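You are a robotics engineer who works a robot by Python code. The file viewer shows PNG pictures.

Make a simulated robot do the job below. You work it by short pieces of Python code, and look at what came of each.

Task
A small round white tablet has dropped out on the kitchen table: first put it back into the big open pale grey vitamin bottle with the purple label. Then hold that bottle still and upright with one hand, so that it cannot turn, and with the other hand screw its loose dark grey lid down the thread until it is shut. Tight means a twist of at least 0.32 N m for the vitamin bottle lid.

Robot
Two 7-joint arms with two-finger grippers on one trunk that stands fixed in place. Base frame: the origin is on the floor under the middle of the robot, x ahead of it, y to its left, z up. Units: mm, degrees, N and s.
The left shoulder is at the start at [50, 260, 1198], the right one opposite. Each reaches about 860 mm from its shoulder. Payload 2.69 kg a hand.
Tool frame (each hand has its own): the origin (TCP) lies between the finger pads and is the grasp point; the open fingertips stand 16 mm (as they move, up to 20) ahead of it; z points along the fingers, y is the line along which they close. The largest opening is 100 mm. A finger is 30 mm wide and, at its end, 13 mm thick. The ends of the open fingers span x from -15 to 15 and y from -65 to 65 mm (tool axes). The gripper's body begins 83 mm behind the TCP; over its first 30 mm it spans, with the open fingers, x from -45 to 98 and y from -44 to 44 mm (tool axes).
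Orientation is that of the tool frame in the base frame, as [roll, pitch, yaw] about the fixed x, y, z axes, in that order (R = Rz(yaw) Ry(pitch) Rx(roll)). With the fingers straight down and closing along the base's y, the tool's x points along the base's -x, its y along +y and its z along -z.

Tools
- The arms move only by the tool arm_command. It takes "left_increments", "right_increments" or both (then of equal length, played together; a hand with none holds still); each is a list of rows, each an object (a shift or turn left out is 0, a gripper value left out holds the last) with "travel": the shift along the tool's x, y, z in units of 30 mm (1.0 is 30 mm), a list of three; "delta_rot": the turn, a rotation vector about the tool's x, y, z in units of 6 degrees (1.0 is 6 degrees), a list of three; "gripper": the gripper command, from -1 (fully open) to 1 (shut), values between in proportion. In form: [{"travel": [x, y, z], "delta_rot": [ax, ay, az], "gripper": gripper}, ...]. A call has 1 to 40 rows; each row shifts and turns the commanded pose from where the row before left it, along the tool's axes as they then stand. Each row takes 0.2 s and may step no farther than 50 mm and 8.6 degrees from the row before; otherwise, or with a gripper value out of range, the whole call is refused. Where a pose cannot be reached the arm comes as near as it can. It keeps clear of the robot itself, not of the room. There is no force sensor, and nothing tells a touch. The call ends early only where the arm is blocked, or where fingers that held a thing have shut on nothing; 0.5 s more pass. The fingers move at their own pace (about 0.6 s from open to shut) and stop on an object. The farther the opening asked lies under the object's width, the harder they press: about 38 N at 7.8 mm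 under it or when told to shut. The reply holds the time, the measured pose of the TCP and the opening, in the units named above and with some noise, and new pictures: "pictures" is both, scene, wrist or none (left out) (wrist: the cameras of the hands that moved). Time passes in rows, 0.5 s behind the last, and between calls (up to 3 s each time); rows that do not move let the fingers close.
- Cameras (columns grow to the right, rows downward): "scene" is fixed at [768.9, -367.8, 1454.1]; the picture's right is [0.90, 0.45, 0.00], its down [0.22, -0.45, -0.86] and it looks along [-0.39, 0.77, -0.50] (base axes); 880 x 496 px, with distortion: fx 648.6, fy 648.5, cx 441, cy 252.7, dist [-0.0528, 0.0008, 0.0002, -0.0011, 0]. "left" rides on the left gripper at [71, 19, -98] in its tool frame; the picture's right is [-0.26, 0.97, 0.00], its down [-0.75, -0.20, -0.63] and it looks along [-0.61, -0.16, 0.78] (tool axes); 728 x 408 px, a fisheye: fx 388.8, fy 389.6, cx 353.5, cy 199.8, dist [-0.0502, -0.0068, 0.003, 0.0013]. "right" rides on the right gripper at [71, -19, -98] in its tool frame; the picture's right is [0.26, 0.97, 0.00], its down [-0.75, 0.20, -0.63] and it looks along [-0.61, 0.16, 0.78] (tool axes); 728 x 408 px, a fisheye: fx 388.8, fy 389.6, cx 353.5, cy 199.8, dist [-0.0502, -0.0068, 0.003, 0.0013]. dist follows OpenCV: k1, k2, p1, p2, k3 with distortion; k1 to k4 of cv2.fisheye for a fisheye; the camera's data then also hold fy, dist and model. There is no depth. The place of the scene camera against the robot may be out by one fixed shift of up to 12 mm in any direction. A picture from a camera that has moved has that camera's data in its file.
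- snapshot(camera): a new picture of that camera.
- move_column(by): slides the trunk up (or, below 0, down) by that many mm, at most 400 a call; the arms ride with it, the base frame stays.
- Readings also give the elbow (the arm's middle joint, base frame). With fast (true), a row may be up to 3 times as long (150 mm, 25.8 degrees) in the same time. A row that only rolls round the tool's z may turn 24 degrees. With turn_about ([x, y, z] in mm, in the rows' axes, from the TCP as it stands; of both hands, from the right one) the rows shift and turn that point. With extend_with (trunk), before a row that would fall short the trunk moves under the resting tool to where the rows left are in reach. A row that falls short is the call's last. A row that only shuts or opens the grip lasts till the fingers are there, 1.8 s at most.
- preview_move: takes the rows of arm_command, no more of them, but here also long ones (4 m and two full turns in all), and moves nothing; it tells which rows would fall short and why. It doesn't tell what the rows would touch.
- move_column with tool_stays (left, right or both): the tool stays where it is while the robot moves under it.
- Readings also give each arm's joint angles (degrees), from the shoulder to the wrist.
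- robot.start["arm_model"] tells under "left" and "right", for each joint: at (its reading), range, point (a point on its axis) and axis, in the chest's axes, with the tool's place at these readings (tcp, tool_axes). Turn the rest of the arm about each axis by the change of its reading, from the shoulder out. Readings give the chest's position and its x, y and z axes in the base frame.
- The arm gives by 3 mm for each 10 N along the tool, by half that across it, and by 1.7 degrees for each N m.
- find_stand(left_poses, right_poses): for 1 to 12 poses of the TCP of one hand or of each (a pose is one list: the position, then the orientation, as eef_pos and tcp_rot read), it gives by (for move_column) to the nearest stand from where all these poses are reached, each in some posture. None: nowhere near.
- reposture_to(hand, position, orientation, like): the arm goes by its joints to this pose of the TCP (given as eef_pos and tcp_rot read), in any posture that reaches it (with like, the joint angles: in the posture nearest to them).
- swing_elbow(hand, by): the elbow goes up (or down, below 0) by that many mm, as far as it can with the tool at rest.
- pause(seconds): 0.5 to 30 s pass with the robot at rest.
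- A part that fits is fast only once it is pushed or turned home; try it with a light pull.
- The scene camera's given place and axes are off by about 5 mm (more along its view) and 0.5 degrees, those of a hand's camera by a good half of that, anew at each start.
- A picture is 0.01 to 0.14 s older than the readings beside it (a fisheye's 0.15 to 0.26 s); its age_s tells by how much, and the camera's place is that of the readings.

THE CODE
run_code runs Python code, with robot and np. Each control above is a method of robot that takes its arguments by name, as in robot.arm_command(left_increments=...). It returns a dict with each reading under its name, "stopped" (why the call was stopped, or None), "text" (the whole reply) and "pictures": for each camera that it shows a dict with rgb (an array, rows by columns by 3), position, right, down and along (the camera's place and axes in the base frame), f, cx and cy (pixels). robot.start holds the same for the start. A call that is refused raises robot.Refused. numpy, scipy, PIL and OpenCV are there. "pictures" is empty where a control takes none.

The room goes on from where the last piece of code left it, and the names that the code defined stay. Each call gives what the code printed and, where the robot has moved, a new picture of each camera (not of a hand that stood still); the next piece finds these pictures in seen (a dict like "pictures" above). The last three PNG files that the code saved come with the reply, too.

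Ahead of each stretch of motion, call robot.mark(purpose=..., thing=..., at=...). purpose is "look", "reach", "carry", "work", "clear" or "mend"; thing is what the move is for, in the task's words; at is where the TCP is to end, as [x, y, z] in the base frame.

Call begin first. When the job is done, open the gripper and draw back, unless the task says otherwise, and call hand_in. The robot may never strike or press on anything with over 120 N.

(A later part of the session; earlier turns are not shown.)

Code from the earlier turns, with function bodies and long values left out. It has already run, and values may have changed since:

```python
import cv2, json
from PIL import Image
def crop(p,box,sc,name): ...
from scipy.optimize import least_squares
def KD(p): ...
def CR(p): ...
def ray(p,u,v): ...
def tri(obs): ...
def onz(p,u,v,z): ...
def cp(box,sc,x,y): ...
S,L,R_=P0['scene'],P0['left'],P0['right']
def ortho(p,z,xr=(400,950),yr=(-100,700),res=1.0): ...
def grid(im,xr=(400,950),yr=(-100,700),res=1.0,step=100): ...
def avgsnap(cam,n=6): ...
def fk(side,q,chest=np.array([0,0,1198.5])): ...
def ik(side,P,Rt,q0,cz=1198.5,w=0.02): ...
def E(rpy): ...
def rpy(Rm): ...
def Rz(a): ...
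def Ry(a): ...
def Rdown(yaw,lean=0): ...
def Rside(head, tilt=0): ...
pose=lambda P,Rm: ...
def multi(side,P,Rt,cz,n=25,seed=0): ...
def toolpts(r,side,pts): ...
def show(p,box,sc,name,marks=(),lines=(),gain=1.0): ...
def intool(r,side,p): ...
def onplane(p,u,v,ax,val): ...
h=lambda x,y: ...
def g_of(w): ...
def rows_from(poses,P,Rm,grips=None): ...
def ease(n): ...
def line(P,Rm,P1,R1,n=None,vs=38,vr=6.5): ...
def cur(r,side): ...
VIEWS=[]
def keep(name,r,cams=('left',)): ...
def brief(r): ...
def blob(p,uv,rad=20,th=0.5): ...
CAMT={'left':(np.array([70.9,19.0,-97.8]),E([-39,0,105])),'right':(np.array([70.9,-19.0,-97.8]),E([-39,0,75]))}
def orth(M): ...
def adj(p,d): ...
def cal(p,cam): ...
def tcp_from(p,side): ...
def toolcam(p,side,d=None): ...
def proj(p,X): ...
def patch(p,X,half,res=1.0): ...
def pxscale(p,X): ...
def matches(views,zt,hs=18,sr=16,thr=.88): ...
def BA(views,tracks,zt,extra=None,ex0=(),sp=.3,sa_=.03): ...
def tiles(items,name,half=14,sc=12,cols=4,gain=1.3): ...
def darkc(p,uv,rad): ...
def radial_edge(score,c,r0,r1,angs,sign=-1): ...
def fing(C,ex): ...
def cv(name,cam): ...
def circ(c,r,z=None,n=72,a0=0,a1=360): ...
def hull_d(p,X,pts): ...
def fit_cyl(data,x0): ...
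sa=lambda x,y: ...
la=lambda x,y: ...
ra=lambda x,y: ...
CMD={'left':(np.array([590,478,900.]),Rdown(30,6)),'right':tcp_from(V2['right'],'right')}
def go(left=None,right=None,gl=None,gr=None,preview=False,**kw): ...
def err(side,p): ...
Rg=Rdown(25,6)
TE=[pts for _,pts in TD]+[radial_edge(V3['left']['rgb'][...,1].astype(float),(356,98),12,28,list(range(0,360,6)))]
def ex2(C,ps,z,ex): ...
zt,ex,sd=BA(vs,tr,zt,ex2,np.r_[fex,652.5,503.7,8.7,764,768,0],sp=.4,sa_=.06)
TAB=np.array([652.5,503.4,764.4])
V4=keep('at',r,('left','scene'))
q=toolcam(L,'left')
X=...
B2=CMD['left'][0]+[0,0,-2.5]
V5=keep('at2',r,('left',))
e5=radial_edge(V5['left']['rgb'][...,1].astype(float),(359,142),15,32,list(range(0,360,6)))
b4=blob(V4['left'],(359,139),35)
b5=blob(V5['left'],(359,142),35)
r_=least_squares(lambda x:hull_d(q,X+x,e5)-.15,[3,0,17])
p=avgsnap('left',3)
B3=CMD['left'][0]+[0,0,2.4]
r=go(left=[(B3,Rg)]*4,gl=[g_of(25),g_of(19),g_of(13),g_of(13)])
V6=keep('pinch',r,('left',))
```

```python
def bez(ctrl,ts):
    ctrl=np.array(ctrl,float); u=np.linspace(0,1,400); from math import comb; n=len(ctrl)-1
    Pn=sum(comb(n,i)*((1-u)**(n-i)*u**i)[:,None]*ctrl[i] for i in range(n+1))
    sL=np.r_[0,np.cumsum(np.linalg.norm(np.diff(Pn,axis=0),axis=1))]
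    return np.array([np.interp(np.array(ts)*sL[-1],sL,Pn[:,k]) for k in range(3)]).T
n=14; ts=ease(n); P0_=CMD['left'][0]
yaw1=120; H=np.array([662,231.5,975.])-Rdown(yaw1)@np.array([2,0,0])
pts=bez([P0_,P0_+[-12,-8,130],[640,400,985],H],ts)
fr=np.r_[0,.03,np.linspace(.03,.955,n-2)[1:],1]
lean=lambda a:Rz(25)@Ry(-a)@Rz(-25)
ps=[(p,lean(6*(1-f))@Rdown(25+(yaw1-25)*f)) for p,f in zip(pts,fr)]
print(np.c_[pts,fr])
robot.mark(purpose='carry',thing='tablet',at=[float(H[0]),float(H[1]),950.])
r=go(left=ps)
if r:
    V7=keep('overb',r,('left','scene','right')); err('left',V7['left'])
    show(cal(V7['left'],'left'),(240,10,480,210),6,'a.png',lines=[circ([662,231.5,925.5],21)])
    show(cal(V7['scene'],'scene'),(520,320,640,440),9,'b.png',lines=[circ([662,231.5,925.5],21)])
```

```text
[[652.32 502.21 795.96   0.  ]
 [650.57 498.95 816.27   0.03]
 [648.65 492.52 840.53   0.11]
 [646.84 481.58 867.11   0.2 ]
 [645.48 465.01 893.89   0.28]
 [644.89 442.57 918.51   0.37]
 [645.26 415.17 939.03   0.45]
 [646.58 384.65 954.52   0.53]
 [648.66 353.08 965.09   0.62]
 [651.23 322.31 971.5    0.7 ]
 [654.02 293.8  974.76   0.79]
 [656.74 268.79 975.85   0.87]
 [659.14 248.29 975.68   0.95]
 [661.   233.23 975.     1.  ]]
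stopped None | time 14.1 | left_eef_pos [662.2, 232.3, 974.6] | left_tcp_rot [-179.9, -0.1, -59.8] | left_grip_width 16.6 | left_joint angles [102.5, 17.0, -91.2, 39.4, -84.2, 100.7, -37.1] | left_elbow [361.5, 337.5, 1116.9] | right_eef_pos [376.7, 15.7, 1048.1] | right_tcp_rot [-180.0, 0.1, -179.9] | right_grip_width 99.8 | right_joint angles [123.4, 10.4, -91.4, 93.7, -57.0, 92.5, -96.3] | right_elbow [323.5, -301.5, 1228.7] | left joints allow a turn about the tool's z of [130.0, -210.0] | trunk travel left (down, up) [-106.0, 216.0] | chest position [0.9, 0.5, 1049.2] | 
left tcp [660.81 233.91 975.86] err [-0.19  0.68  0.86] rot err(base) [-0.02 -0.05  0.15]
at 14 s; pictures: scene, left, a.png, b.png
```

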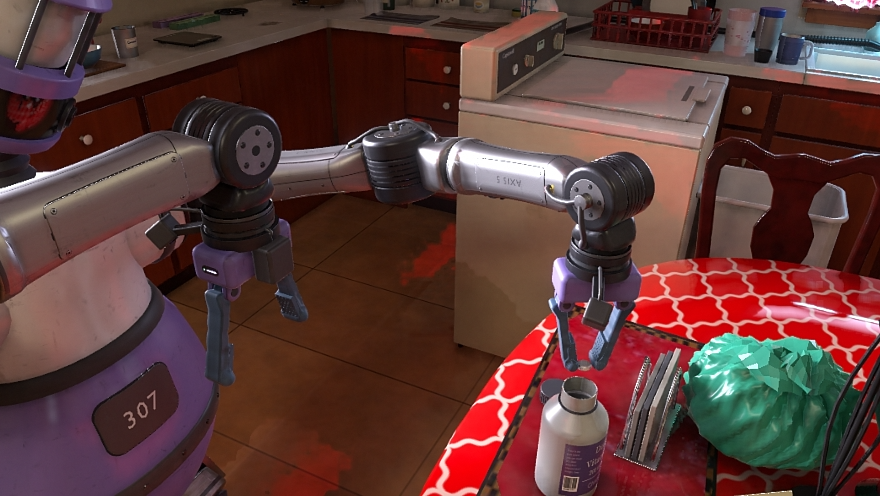

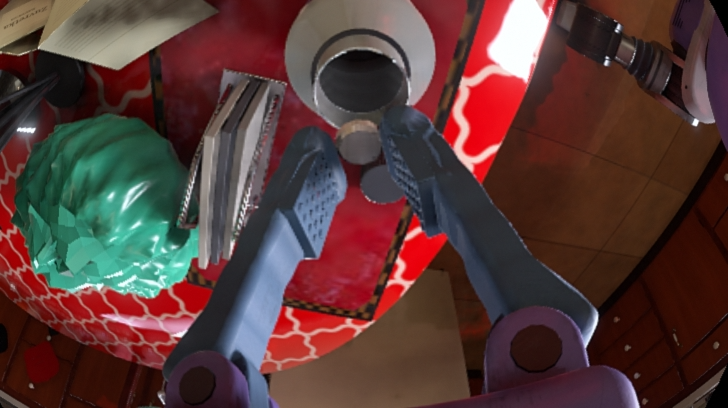

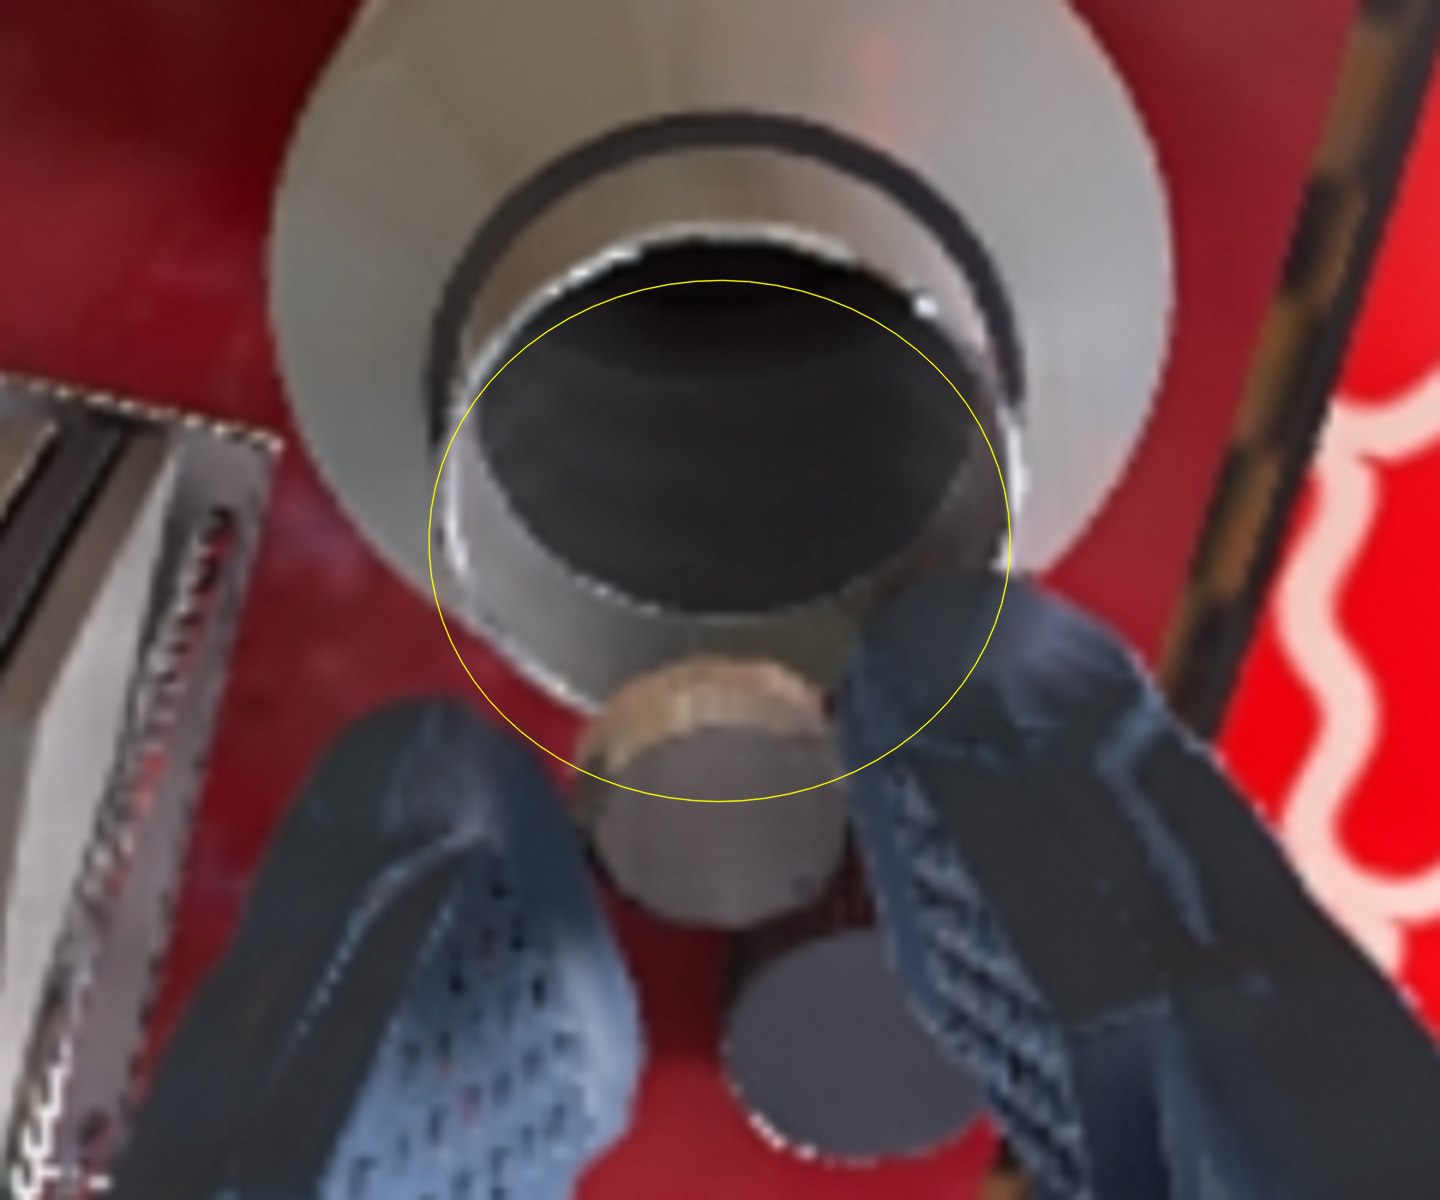

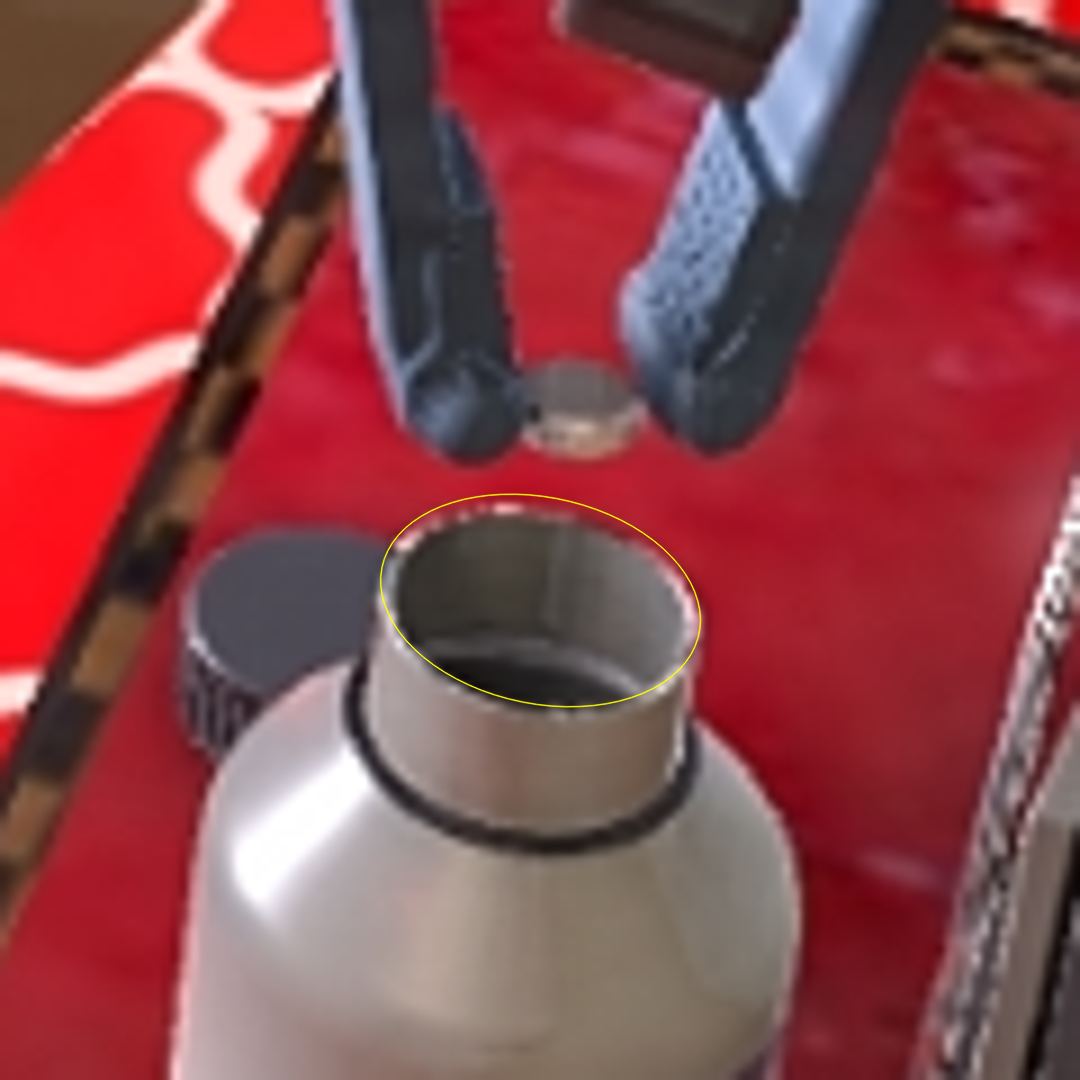

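```python
names=[('start','left'),('start','right'),('start','scene'),('col','left'),('col','right'),('pre','left'),('near','left'),('at2','left'),('overb','left')]
getv=lambda n,c:[v for v in VIEWS if v['name']==n and v['cam']==c][-1]
vs=[getv(*k) for k in names]
TE2=TE+[e5]
RIM={8:np.array([cp((240,10),6,*u) for u in[(730,230),(620,256),(580,275),(522,320),(468,402),(451,500),(458,565),(505,655),(572,700),(840,252),(925,304),(1000,405),(1017,480),(1008,555)]]),
     2:np.array([cp((520,320),9,*u) for u in[(505,509),(450,517),(402,546),(385,590),(410,650),(470,692),(560,714),(640,700),(685,660),(694,622),(668,572),(590,522)]]),
     0:np.array([cp((280,110),5,*u) for u in[(342,733),(277,772),(342,812),(407,772)]]),
     1:np.array([cp((340,110),5,*u) for u in[(530,667),(458,722),(522,763),(596,710)]])}
def circ_d(p,c,rad,z,pts):
    Q=np.array([onz(p,*u,z) for u in pts]); d=Q[:,:2]-c[:2]; dist=np.linalg.norm(d,axis=1)
    return (dist-rad)*p['f']/np.linalg.norm(Q-p['position'],axis=1)
def ex3(C,ps,z,ex):
    x=ex[12:18]; X=np.r_[circ(x,x[2],x[3],36),circ(x,x[2],x[4],36)]; b=ex[18:22]
    return np.r_[fing(C,ex),np.concatenate([(hull_d(p,X,pts)-x[5])/1. for p,pts in zip(ps,TE2)]),x[5]/.5,np.concatenate([circ_d(ps[k],b,b[2],b[3],pts)/.5 for k,pts in RIM.items()])]
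tr=matches(vs,zt,sr=10)
zt,ex,sd=BA(vs,tr,zt,ex3,np.r_[ex[:18],662,231,20.5,924],sp=.6,sa_=.1); fex=ex[:12]; print(ex[12:],sd[12:])
b=ex[18:22]
q=toolcam(L,'left')
# rim in the tool frame, radius from the fit
f=lambda x:np.array([np.linalg.norm(onplane(q,*u,2,x[2])[:2]-x[:2])-b[2] for u in RIM[8]])
r_=least_squares(f,[2,0,50]); print('rim in tool',r_.x,r_.fun, 'world by cmd',CMD['left'][0]+CMD['left'][1]@r_.x)
print('tablet in tool',onplane(q,*cp((240,10),6,716,792),2,17))
```

```text
left [-2.28  3.61 -2.54 -0.21 -0.26 -0.09] +- [0.18 0.62 0.98 0.06 0.07 0.06] ('tool', array([-0.58, -2.51, -4.25]))
right [ 1.32  2.04  6.26 -0.34  0.13 -0.11] +- [0.19 0.63 0.97 0.09 0.08 0.07] ('tool', array([-5.  ,  2.7 ,  3.58]))
scene [-0.57 11.73  1.1   0.42  0.4  -0.51] +- [1.36 1.58 1.6  0.12 0.12 0.11] 
z 758.0332623506163 1.094075265362388
  start left 52 0.07 [ 0.26  0.3  -0.43 -0.07  0.05  0.07]
  start right 85 0.07 [-0.35 -0.08  0.23 -0.04  0.08  0.01]
  start scene 65 0.17 [-0.    0.07  0.    0.02  0.02 -0.02]
  col left 56 0.09 [-0.53  0.15 -0.8  -0.02 -0.   -0.05]
  col right 66 0.07 [ 0.63  0.59 -0.13 -0.03 -0.04  0.01]
  pre left 39 0.06 [-0.42 -1.47 -0.06  0.18 -0.1  -0.21]
  near left 29 0.07 [-0.15  0.41 -0.94  0.1   0.05  0.1 ]
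  at2 left 30 0.09 [-1.09 -0.64  1.56 -0.05 -0.08  0.22]
  overb left 2 3.72 [-0.96  1.21  0.71 -0.13 -0.12 -0.02]
[653.   503.4    8.59 762.53 765.5    0.23 662.63 230.61  20.37 924.47] [0.56 0.38 0.08 1.13 1.12 0.1  0.48 0.45 0.1  1.09]
rim in tool [ 5.12  1.85 51.69] [ 0.31 -0.04 -0.03 -0.06 -0.14 -0.23  0.1   0.45 -0.25  0.07 -0.13 -0.05
  0.   -0.01] world by cmd [661.96 227.87 923.31]
tablet in tool [ 1.89 -0.52 17.  ]
at 14 s; pictures: none, as the robot has not moved
```

```python
p=avgsnap('left',3); err('left',p); print(p['age_s'],V7['left']['age_s'])
g=lambda p:cv2.cvtColor(p['rgb'],cv2.COLOR_RGB2GRAY).astype(np.float32)[0:105,280:440]
print(cv2.phaseCorrelate(g(V7['left']),g(p)),cv2.phaseCorrelate(g(seen['left']),g(p)))
show(cal(p,'left'),(240,10,480,210),6,'a.png',lines=[circ([b[0],b[1],b[3]],b[2])])
o1=ortho(cal(p,'left'),zt,res=.7); o2=ortho(cv('col','left'),zt,res=.7)
Image.fromarray(np.dstack([o1[...,1],o2[...,1],o2[...,1]])).save('b.png')
```

```text
left tcp [660.81 233.91 975.86] err [-0.19  0.68  0.86] rot err(base) [-0.02 -0.05  0.15]
0.202 0.202
((0.020856418921937347, -0.007243740069412752), 1.004966507134614) ((0.020126601881017336, -0.011576903736326472), 1.0041951615501332)
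at 14 s; pictures: a.png, b.png
```

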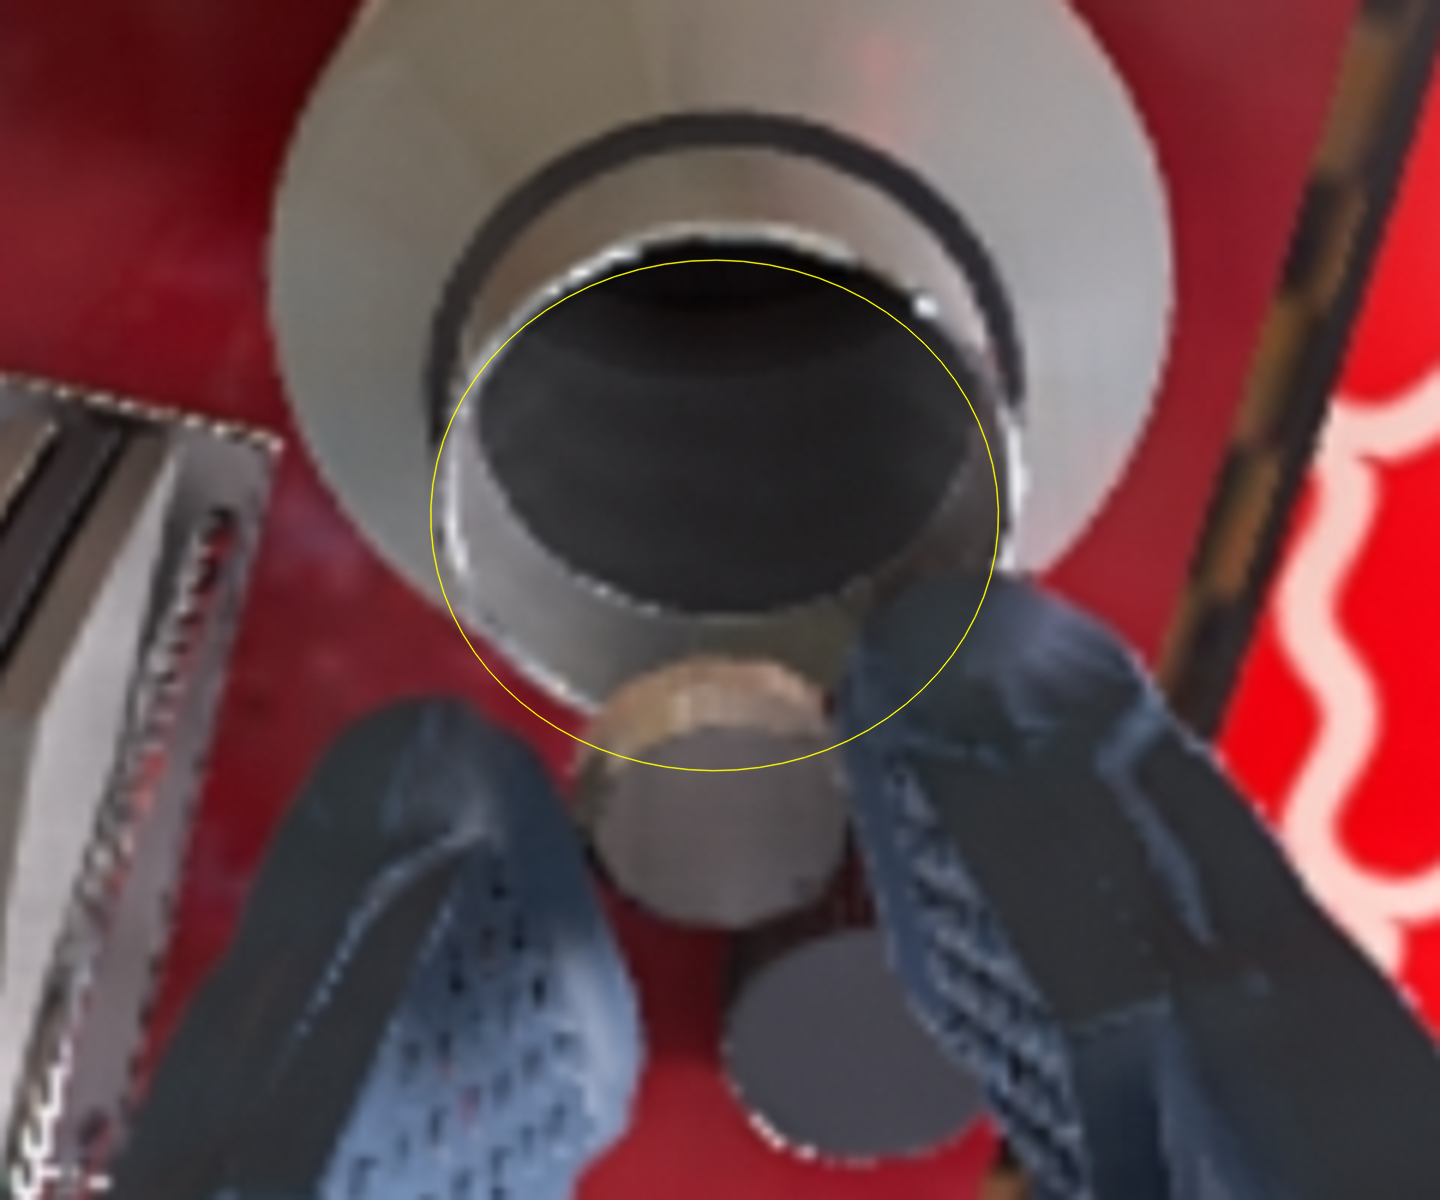

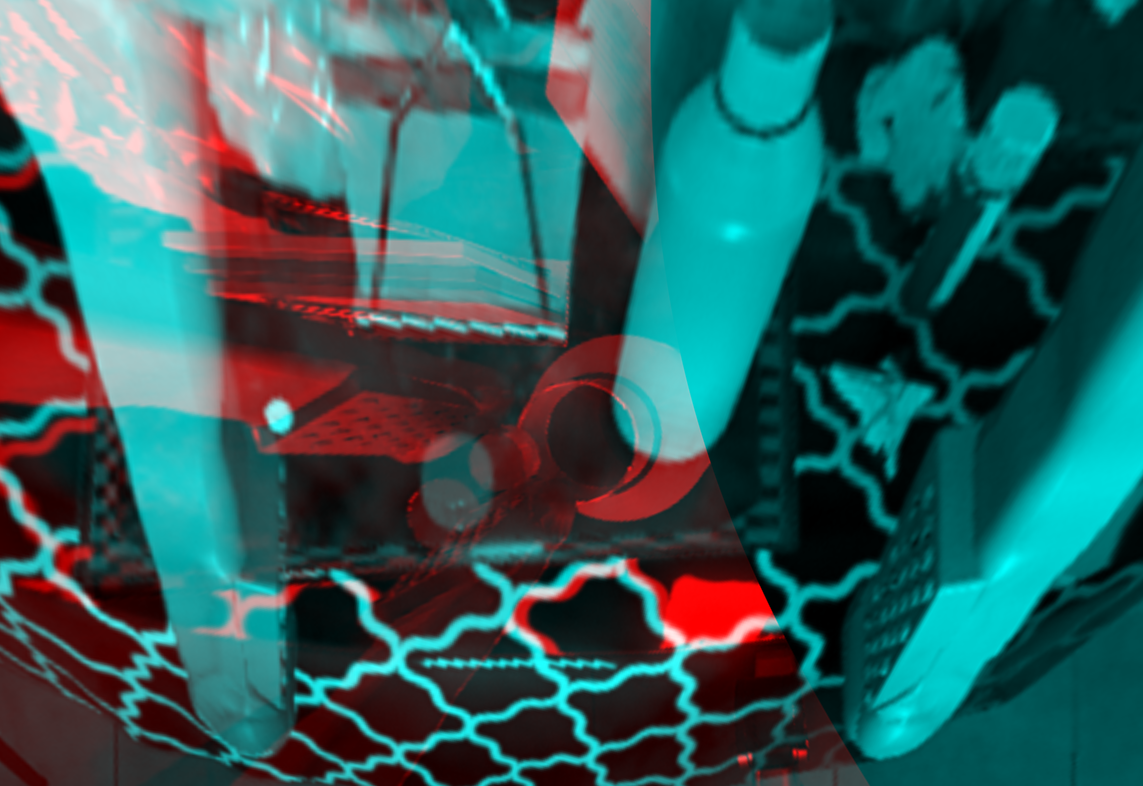

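```python
Rb=CMD['left'][1]; D=np.array([662.3,231,949.])-Rb@np.array([1.9,-.3,0]); A=CMD['left'][0]
r=go(left=[(A+(D-A)*t,Rb) for t in(.45,.85,1,1)])
V8=keep('mouth',r,('left','scene','right')); err('left',V8['left'])
show(cal(V8['left'],'left'),(240,30,480,230),6,'a.png',lines=[circ([662.3,231,924.5],20.4)])
show(cal(V8['scene'],'scene'),(520,320,640,440),9,'b.png',lines=[circ([662.3,231,924.5],20.4)])
```

```text
stopped None | time 14.9 | left_eef_pos [662.0, 233.4, 947.7] | left_tcp_rot [-180.0, -0.2, -60.1] | left_grip_width 16.6 | left_joint angles [100.2, 18.6, -91.4, 42.6, -84.6, 98.2, -35.8] | left_elbow [364.3, 346.9, 1105.3] | right_eef_pos [376.8, 15.7, 1048.1] | right_tcp_rot [-180.0, 0.1, -179.9] | right_grip_width 99.8 | right_joint angles [123.4, 10.4, -91.4, 93.7, -57.0, 92.5, -96.3] | right_elbow [323.5, -301.5, 1228.7] | left joints allow a turn about the tool's z of [130.0, -210.0] | trunk travel left (down, up) [-106.0, 216.0] | chest position [1.0, 0.5, 1049.2] | 
left tcp [660.27 234.72 949.31] err [-0.82  2.22  0.31] rot err(base) [-0.21 -0.09  0.07]
at 15 s; pictures: scene, left, a.png, b.png
```

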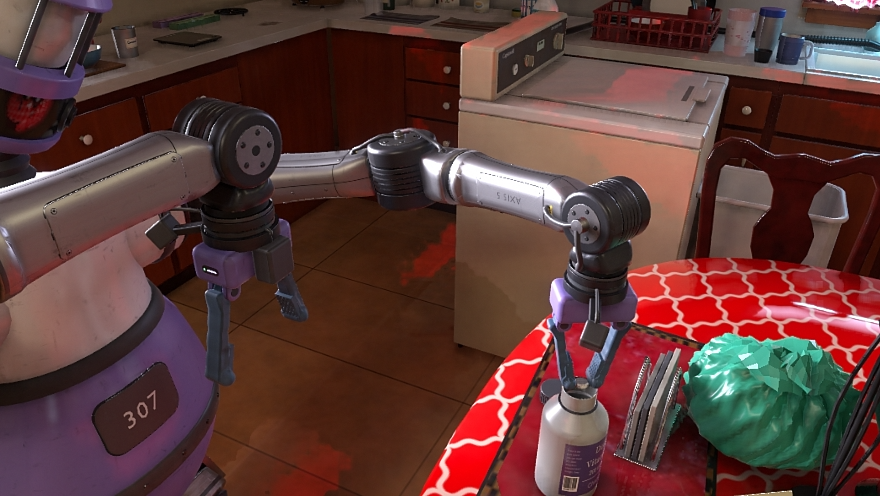

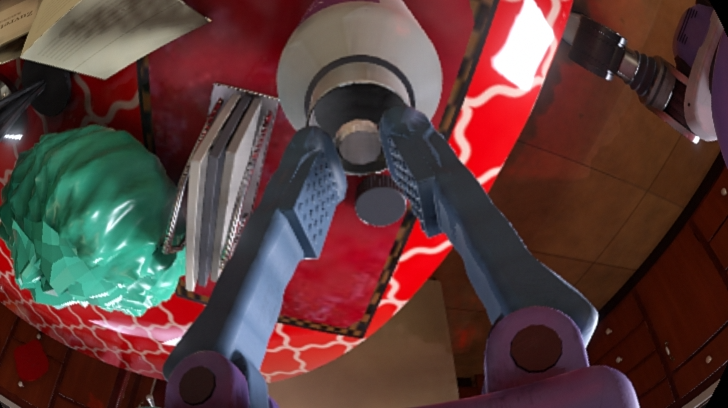

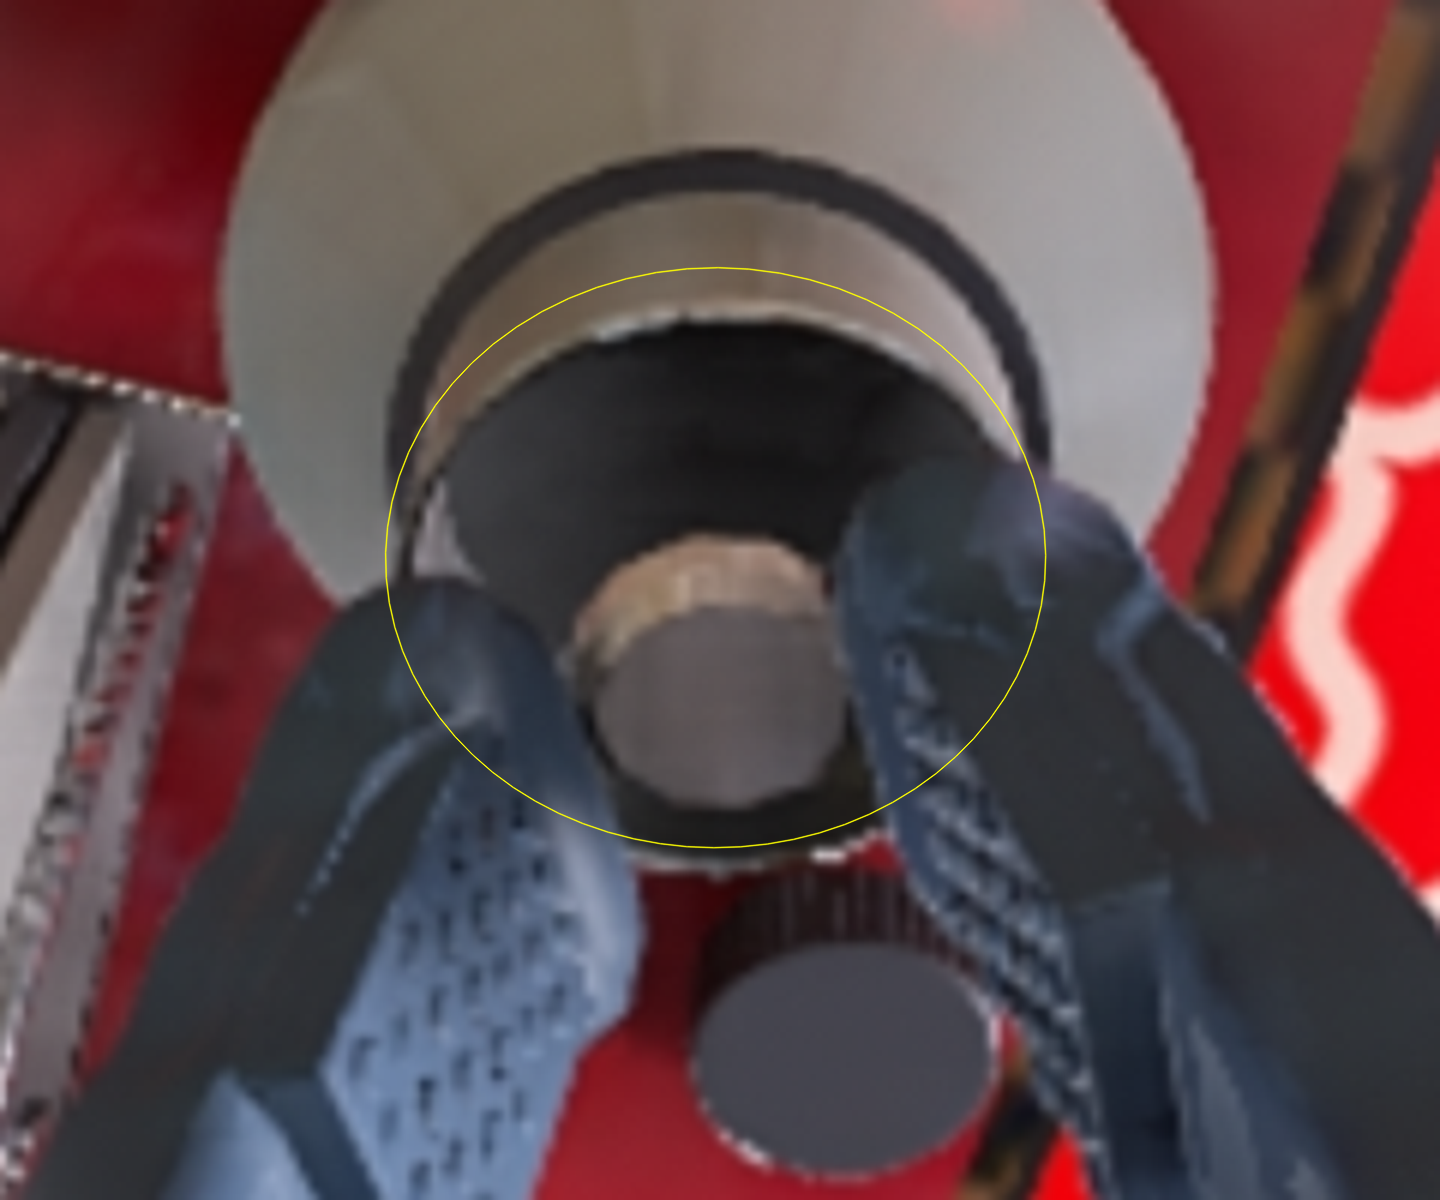

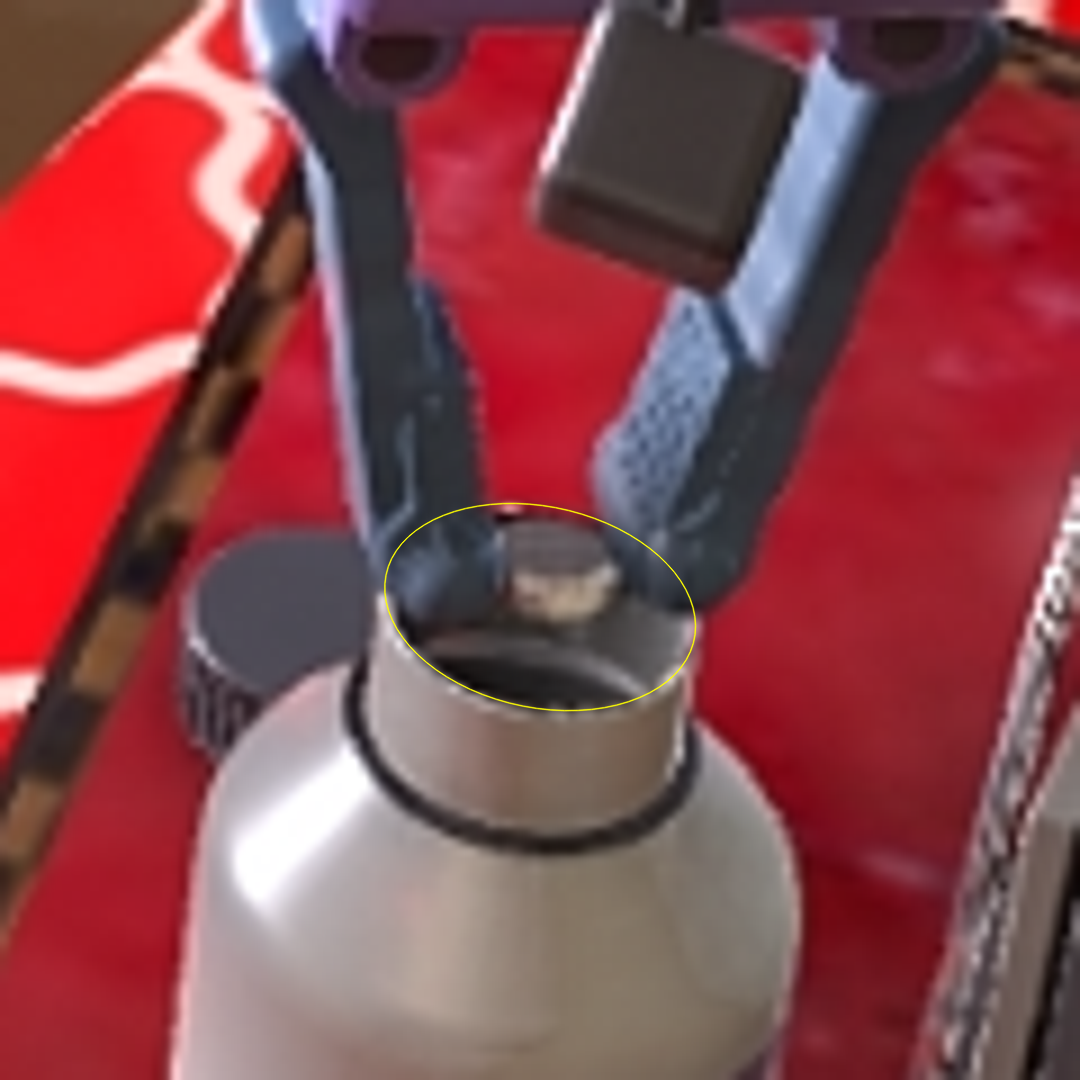

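```python
robot.mark(purpose='clear',thing='tablet',at=[float(x) for x in D])
r=go(left=[(D,Rb)]*3,gl=[g_of(34)]*3)
V9=keep('drop',r,('left','scene','right')); err('left',V9['left'])
show(cal(V9['left'],'left'),(240,30,480,230),6,'a.png',lines=[circ([662.3,231,924.5],20.4)],gain=1.4)
show(cal(V9['scene'],'scene'),(500,330,680,496),6,'b.png')
show(cal(V9['right'],'right'),(340,160,680,408),4,'c.png')
```

```text
stopped None | time 15.9 | left_eef_pos [662.0, 233.5, 947.7] | left_tcp_rot [-180.0, -0.2, -60.1] | left_grip_width 33.5 | left_joint angles [100.2, 18.6, -91.4, 42.6, -84.6, 98.2, -35.8] | left_elbow [364.3, 346.9, 1105.3] | right_eef_pos [376.8, 15.7, 1048.1] | right_tcp_rot [-180.0, 0.1, -179.9] | right_grip_width 99.8 | right_joint angles [123.4, 10.4, -91.4, 93.7, -57.0, 92.5, -96.3] | right_elbow [323.5, -301.5, 1228.7] | left joints allow a turn about the tool's z of [130.0, -210.0] | trunk travel left (down, up) [-106.0, 216.0] | chest position [1.0, 0.5, 1049.2] | 
left tcp [660.28 234.71 949.3 ] err [-0.81  2.22  0.3 ] rot err(base) [-0.21 -0.09  0.07]
at 16 s; pictures: scene, left, a.png, b.png, c.png
```

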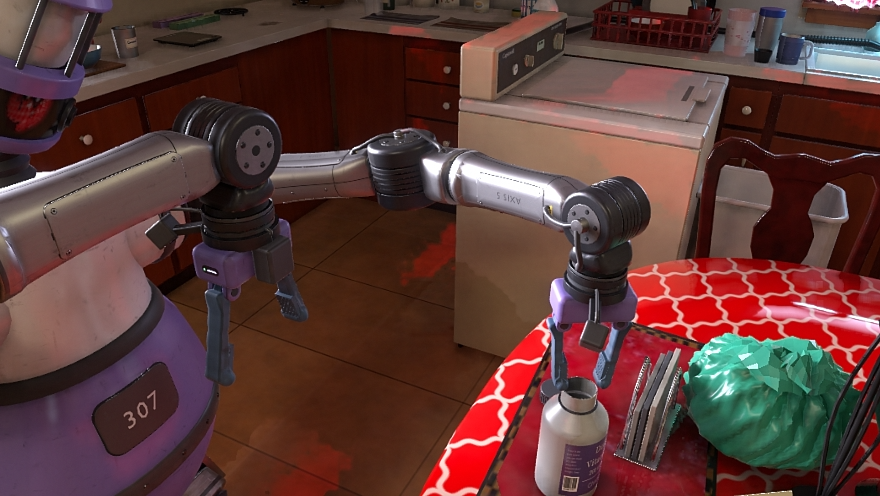

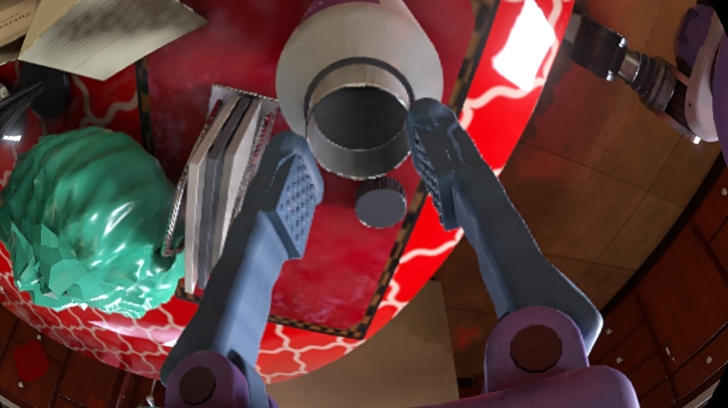

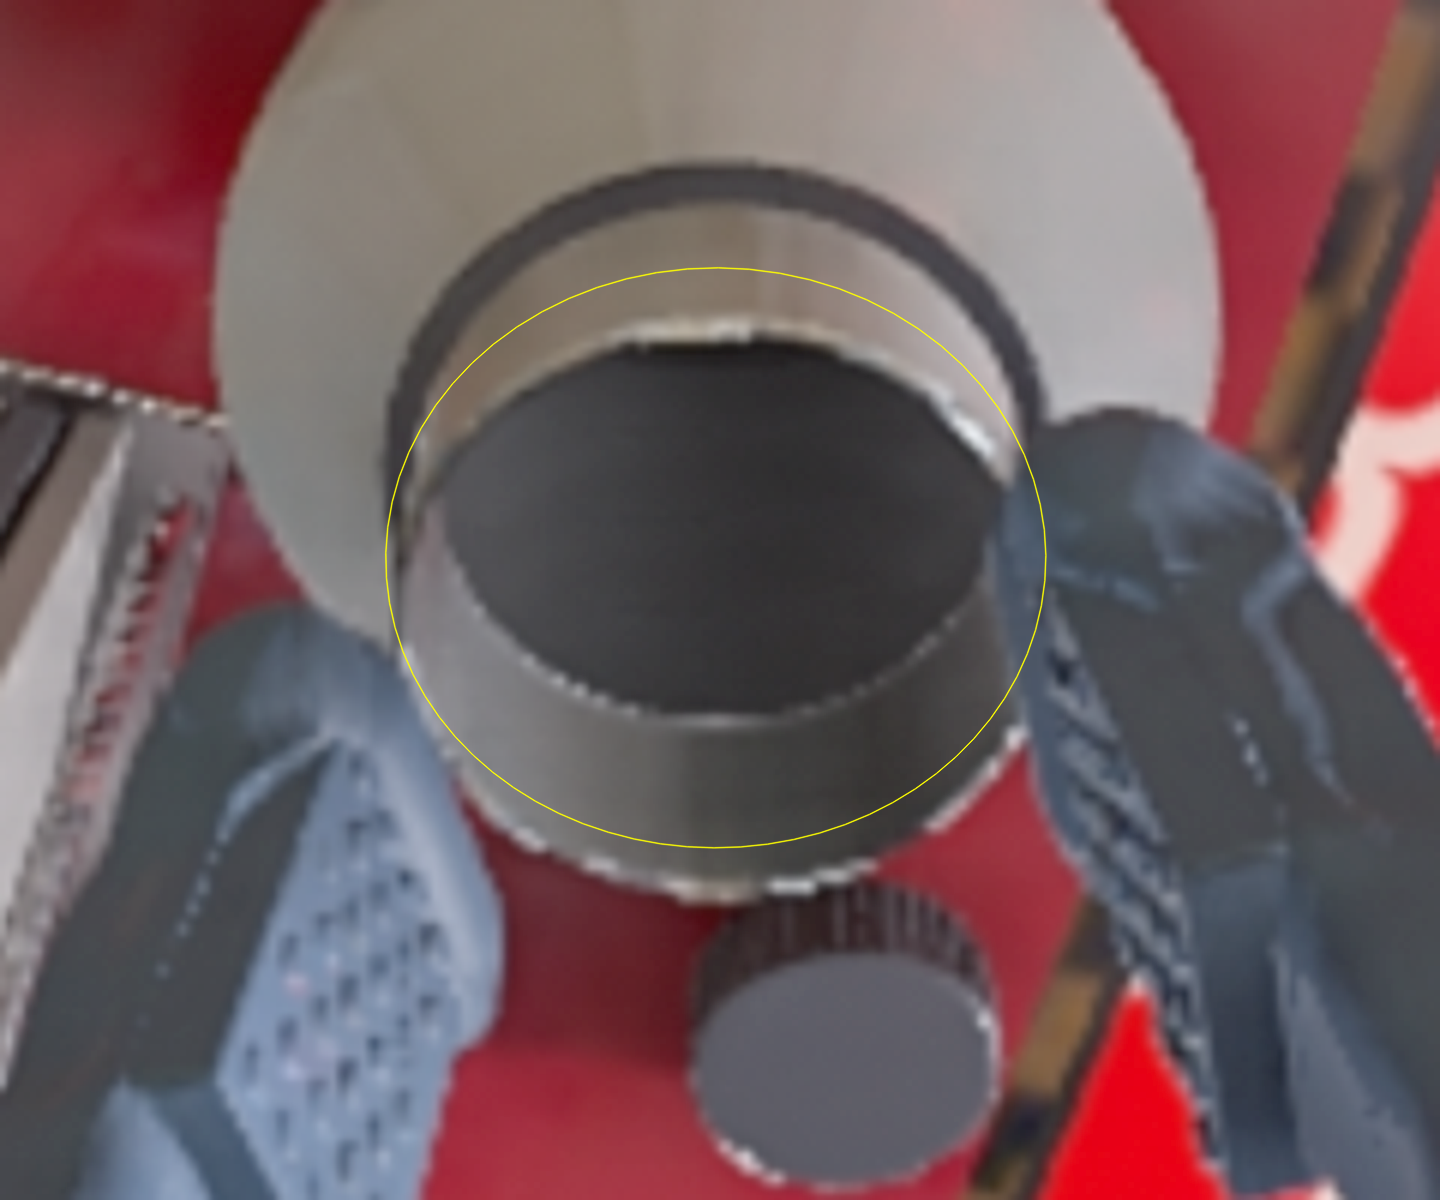

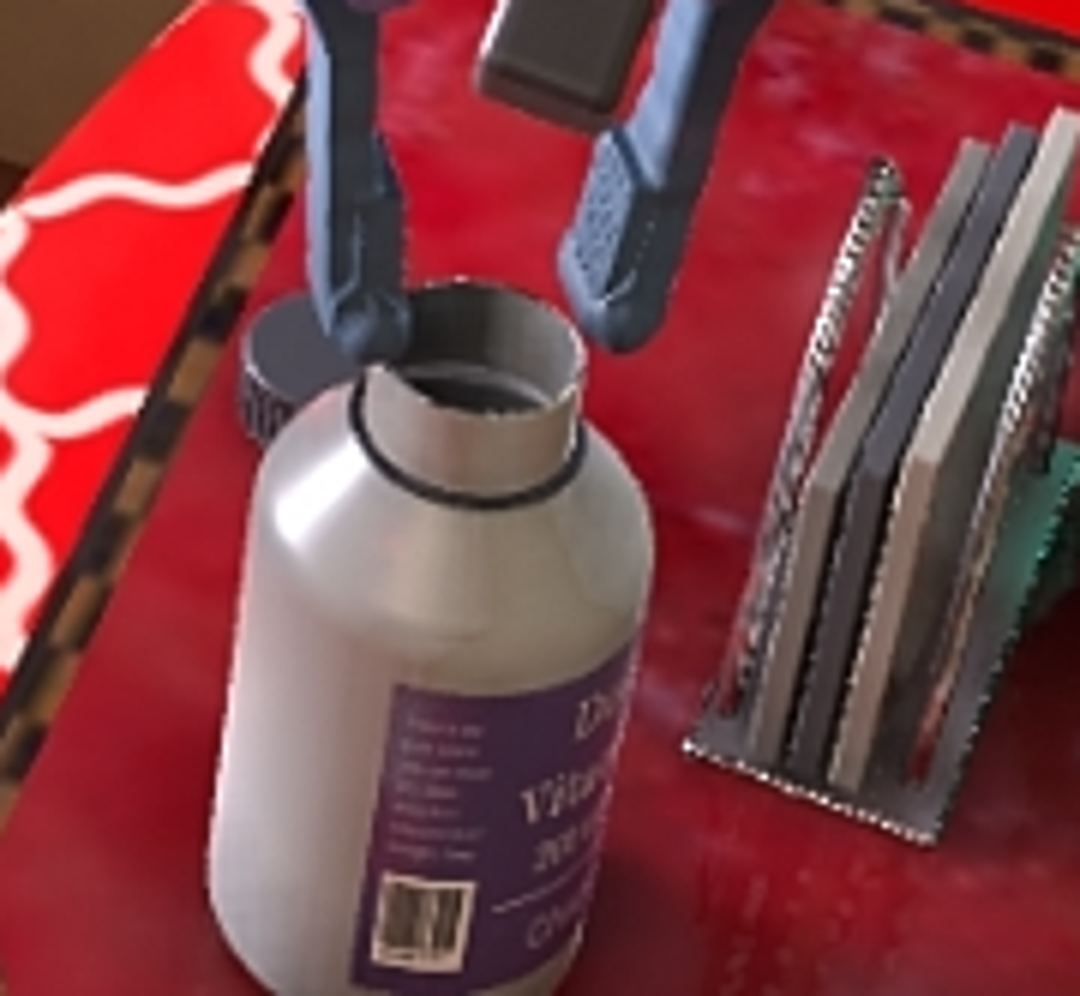

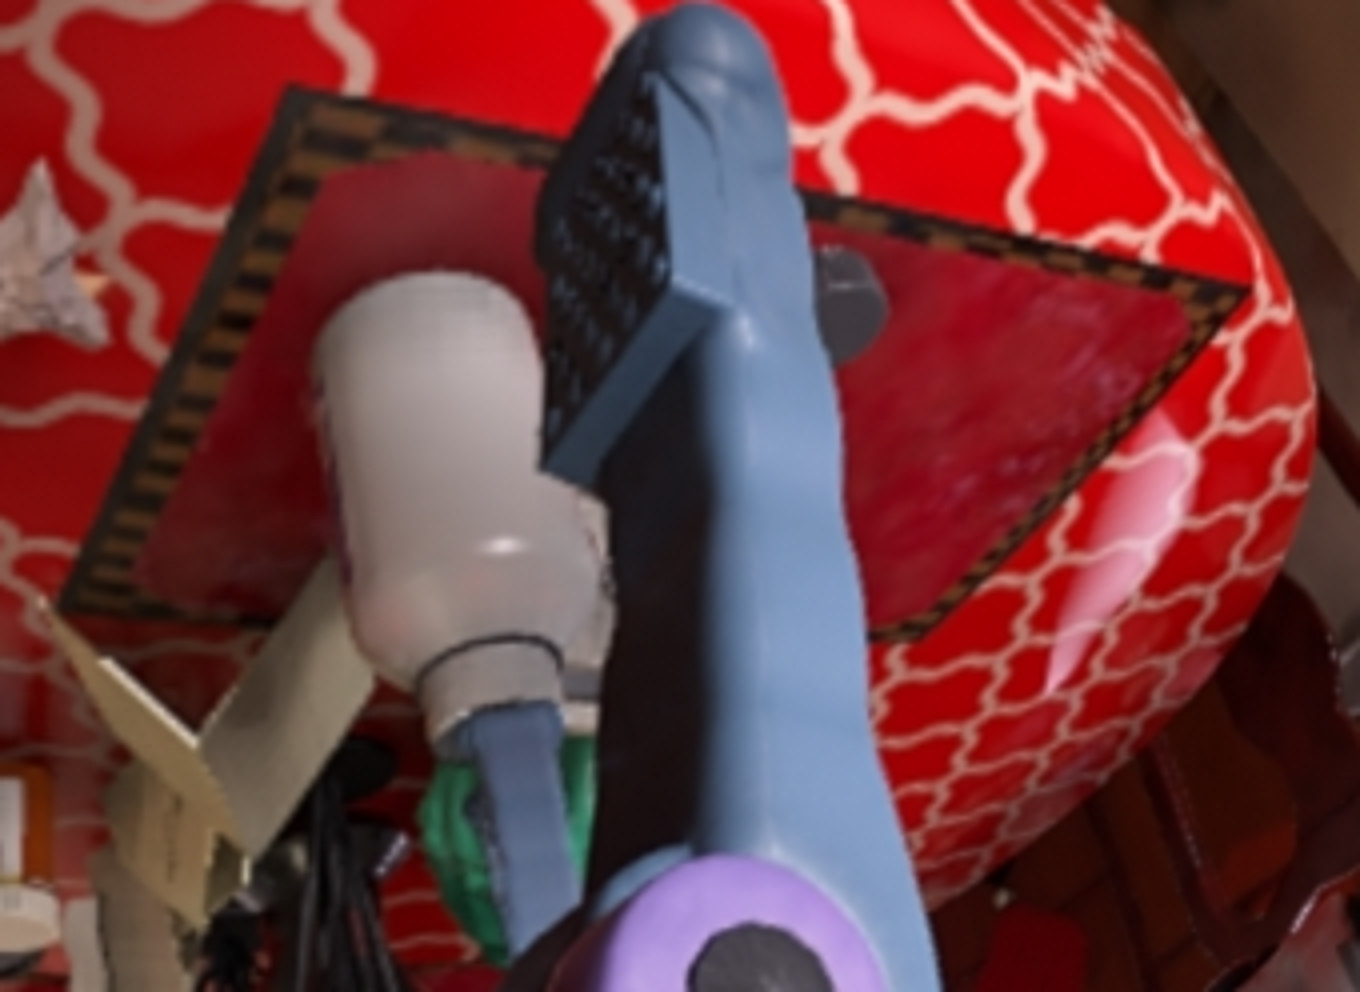

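```python
def best_tcp(r,p,side):
    a=tcp_from(p,side); b_=cur(r,side); c=fk(side,r[side+'_joint angles'],np.array([0,0,r['chest position'][2]]))[:2]
    return .25*a[0]+.35*b_[0]+.4*c[0], orth(a[1]+b_[1]+c[1])
def repose(p,r,side):
    P,Rm=best_tcp(r,p,side); q=dict(p); q['position']=P+Rm@CAMT[side][0]; q['right'],q['down'],q['along']=(Rm@CAMT[side][1]).T; q['fixed']=True; return q
def fixviews():
    for v in VIEWS:
        if v['cam']!='scene' and not v['p'].get('fixed'): v['raw']=v['p']; v['p']=repose(v['p'],v['r'],v['cam']); v.pop('d',None)
fixviews()
print(best_tcp(r,V9['left'],'left')[0],CMD['left'][0],fk('left',r['left_joint angles'],np.array([0,0,r['chest position'][2]]))[0])
names=[('start','left'),('start','right'),('start','scene'),('col','left'),('pre','right'),('pre','left'),('near','left'),('at2','left'),('drop','left')]
vs=[getv(*k) for k in names]
RIM[8]=np.array([cp((240,30),6,*u) for u in[(720,329),(640,340),(560,367),(470,430),(415,520),(402,630),(445,750),(530,836),(610,875),(710,893),(795,885),(860,868),(945,820),(1015,740),(970,430),(900,378),(830,346)]])
tr=matches(vs,zt,sr=10,thr=.85)
zt,ex,sd=BA(vs,tr,zt,ex3,ex,sp=.5,sa_=.08); fex=ex[:12]; print(ex[12:],sd[12:]); b=ex[18:22]
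q=toolcam(L,'left')
f=lambda x:np.array([np.linalg.norm(onplane(q,*u,2,x[2])[:2]-x[:2])-b[2] for u in RIM[8]])
r_=least_squares(f,[2,0,25]); print('rim in tool',r_.x,r_.fun, 'world by cmd',CMD['left'][0]+CMD['left'][1]@r_.x)
# lid
LD=[]
for k,angs in((0,range(0,360,10)),(3,range(0,360,10)),(5,range(-20,200,6)),(8,range(-50,235,8))):
    p=cv(*names[k]); c0=np.array([598,381,771.]); c=proj(p,c0)[0]; rp=24*p['f']/np.linalg.norm(c0-p['position']); im=p['rgb'].astype(float)
    LD.append((p,radial_edge(im[...,1]-im[...,0],c,rp*.6,rp*1.35,list(angs))))
lidx,e=fit_cyl(LD,[598,381,23,761,782]); print('lid',lidx,e)
# bottle body
BD=[]
for nm,cam,c,r0,r1,angs in(('drop','left',(359,80),70,95,list(range(140,225,5))+list(range(-45,10,5))),):
    p=cv(nm,cam); BD.append((p,radial_edge(p['rgb'][...,1].astype(float),c,r0,r1,angs)))
for nm,cam in(('start','left'),('col','left'),('start','right')):
    p=cv(nm,cam); c0=np.array([b[0],b[1],790.]); c=proj(p,c0)[0]; rp=38*p['f']/np.linalg.norm(c0-p['position'])
    BD.append((p,radial_edge(p['rgb'][...,1].astype(float),c,rp*.7,rp*1.6,list(range(-180,1,8)))))
def fb(x): return np.concatenate([hull_d(p,np.r_[circ(x,x[2],x[3]),circ(x,x[2],x[4])],pts)-.2 for p,pts in BD])
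r_=least_squares(fb,[b[0],b[1],38,762,880],loss='soft_l1',f_scale=.3); print('body',r_.x,np.median(abs(r_.fun))); body=r_.x
ln=[circ(body,body[2],body[3]),circ(body,body[2],body[4]),circ([b[0],b[1],b[3]],b[2]),circ([b[0],b[1],b[3]-20],23),circ(lidx,lidx[2],lidx[3]),circ(lidx,lidx[2],lidx[4])]
show(cv('start','scene'),(500,360,640,496),7,'a.png',lines=ln); show(cv('drop','left'),(240,0,480,240),5,'b.png',lines=ln,gain=1.3); show(cv('pre','left'),(130,0,270,90),8,'c.png',lines=ln,gain=1.3)
```

```text
[661.19 233.88 948.45] [661.09 232.5  949.  ] [661.04 233.69 948.57]
left [-2.27  3.24 -5.45 -0.28 -0.24 -0.17] +- [0.16 0.61 0.91 0.04 0.05 0.05] ('tool', array([ 1.47, -1.95, -6.28]))
right [ 1.32  1.73  3.64 -0.37  0.14 -0.1 ] +- [0.18 0.62 0.91 0.08 0.07 0.06] ('tool', array([-3.17,  2.21,  1.74]))
scene [ 1.22  9.36 -2.07  0.41  0.21 -0.52] +- [1.15 1.35 1.43 0.09 0.1  0.09] 
z 759.9668558952453 1.050451093210422
  start left 55 0.08 [ 0.2   0.25 -0.14 -0.05  0.05  0.07]
  start right 92 0.08 [ 0.19  0.23 -0.09 -0.04  0.04  0.02]
  start scene 69 0.13 [ 0.    0.04 -0.01  0.01  0.01 -0.01]
  col left 58 0.11 [-0.03  0.45 -0.07 -0.06  0.01  0.01]
  pre right 64 0.05 [ 0.11  0.21  0.14 -0.   -0.03 -0.01]
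  pre left 36 0.09 [-0.05 -1.07  0.24  0.19 -0.1  -0.18]
  near left 35 0.07 [ 0.15  0.51 -0.85  0.03 -0.    0.12]
  at2 left 31 0.11 [ 0.18 -0.32  0.52 -0.03  0.01  0.11]
  drop left 31 0.18 [ 0.16 -0.57 -0.14 -0.06  0.03 -0.13]
[651.55 503.04   8.63 763.84 766.92   0.2  662.09 231.24  20.28 925.87] [0.49 0.32 0.08 1.09 1.08 0.1  0.38 0.38 0.09 1.04]
rim in tool [ 2.36  0.26 22.29] [ 0.04 -0.03  0.11  0.31  0.15 -0.12 -0.24 -0.11 -0.02  0.04 -0.07  0.09
  0.15  0.12 -0.15 -0.22 -0.08] world by cmd [662.05 230.33 926.71]
lid [599.72 380.29  23.53 762.48 779.87   0.37] 0.3410168105988641
body [662.22 231.62  41.01 766.26 878.35] 0.25578327112716
at 16 s; pictures: a.png, b.png, c.png
```

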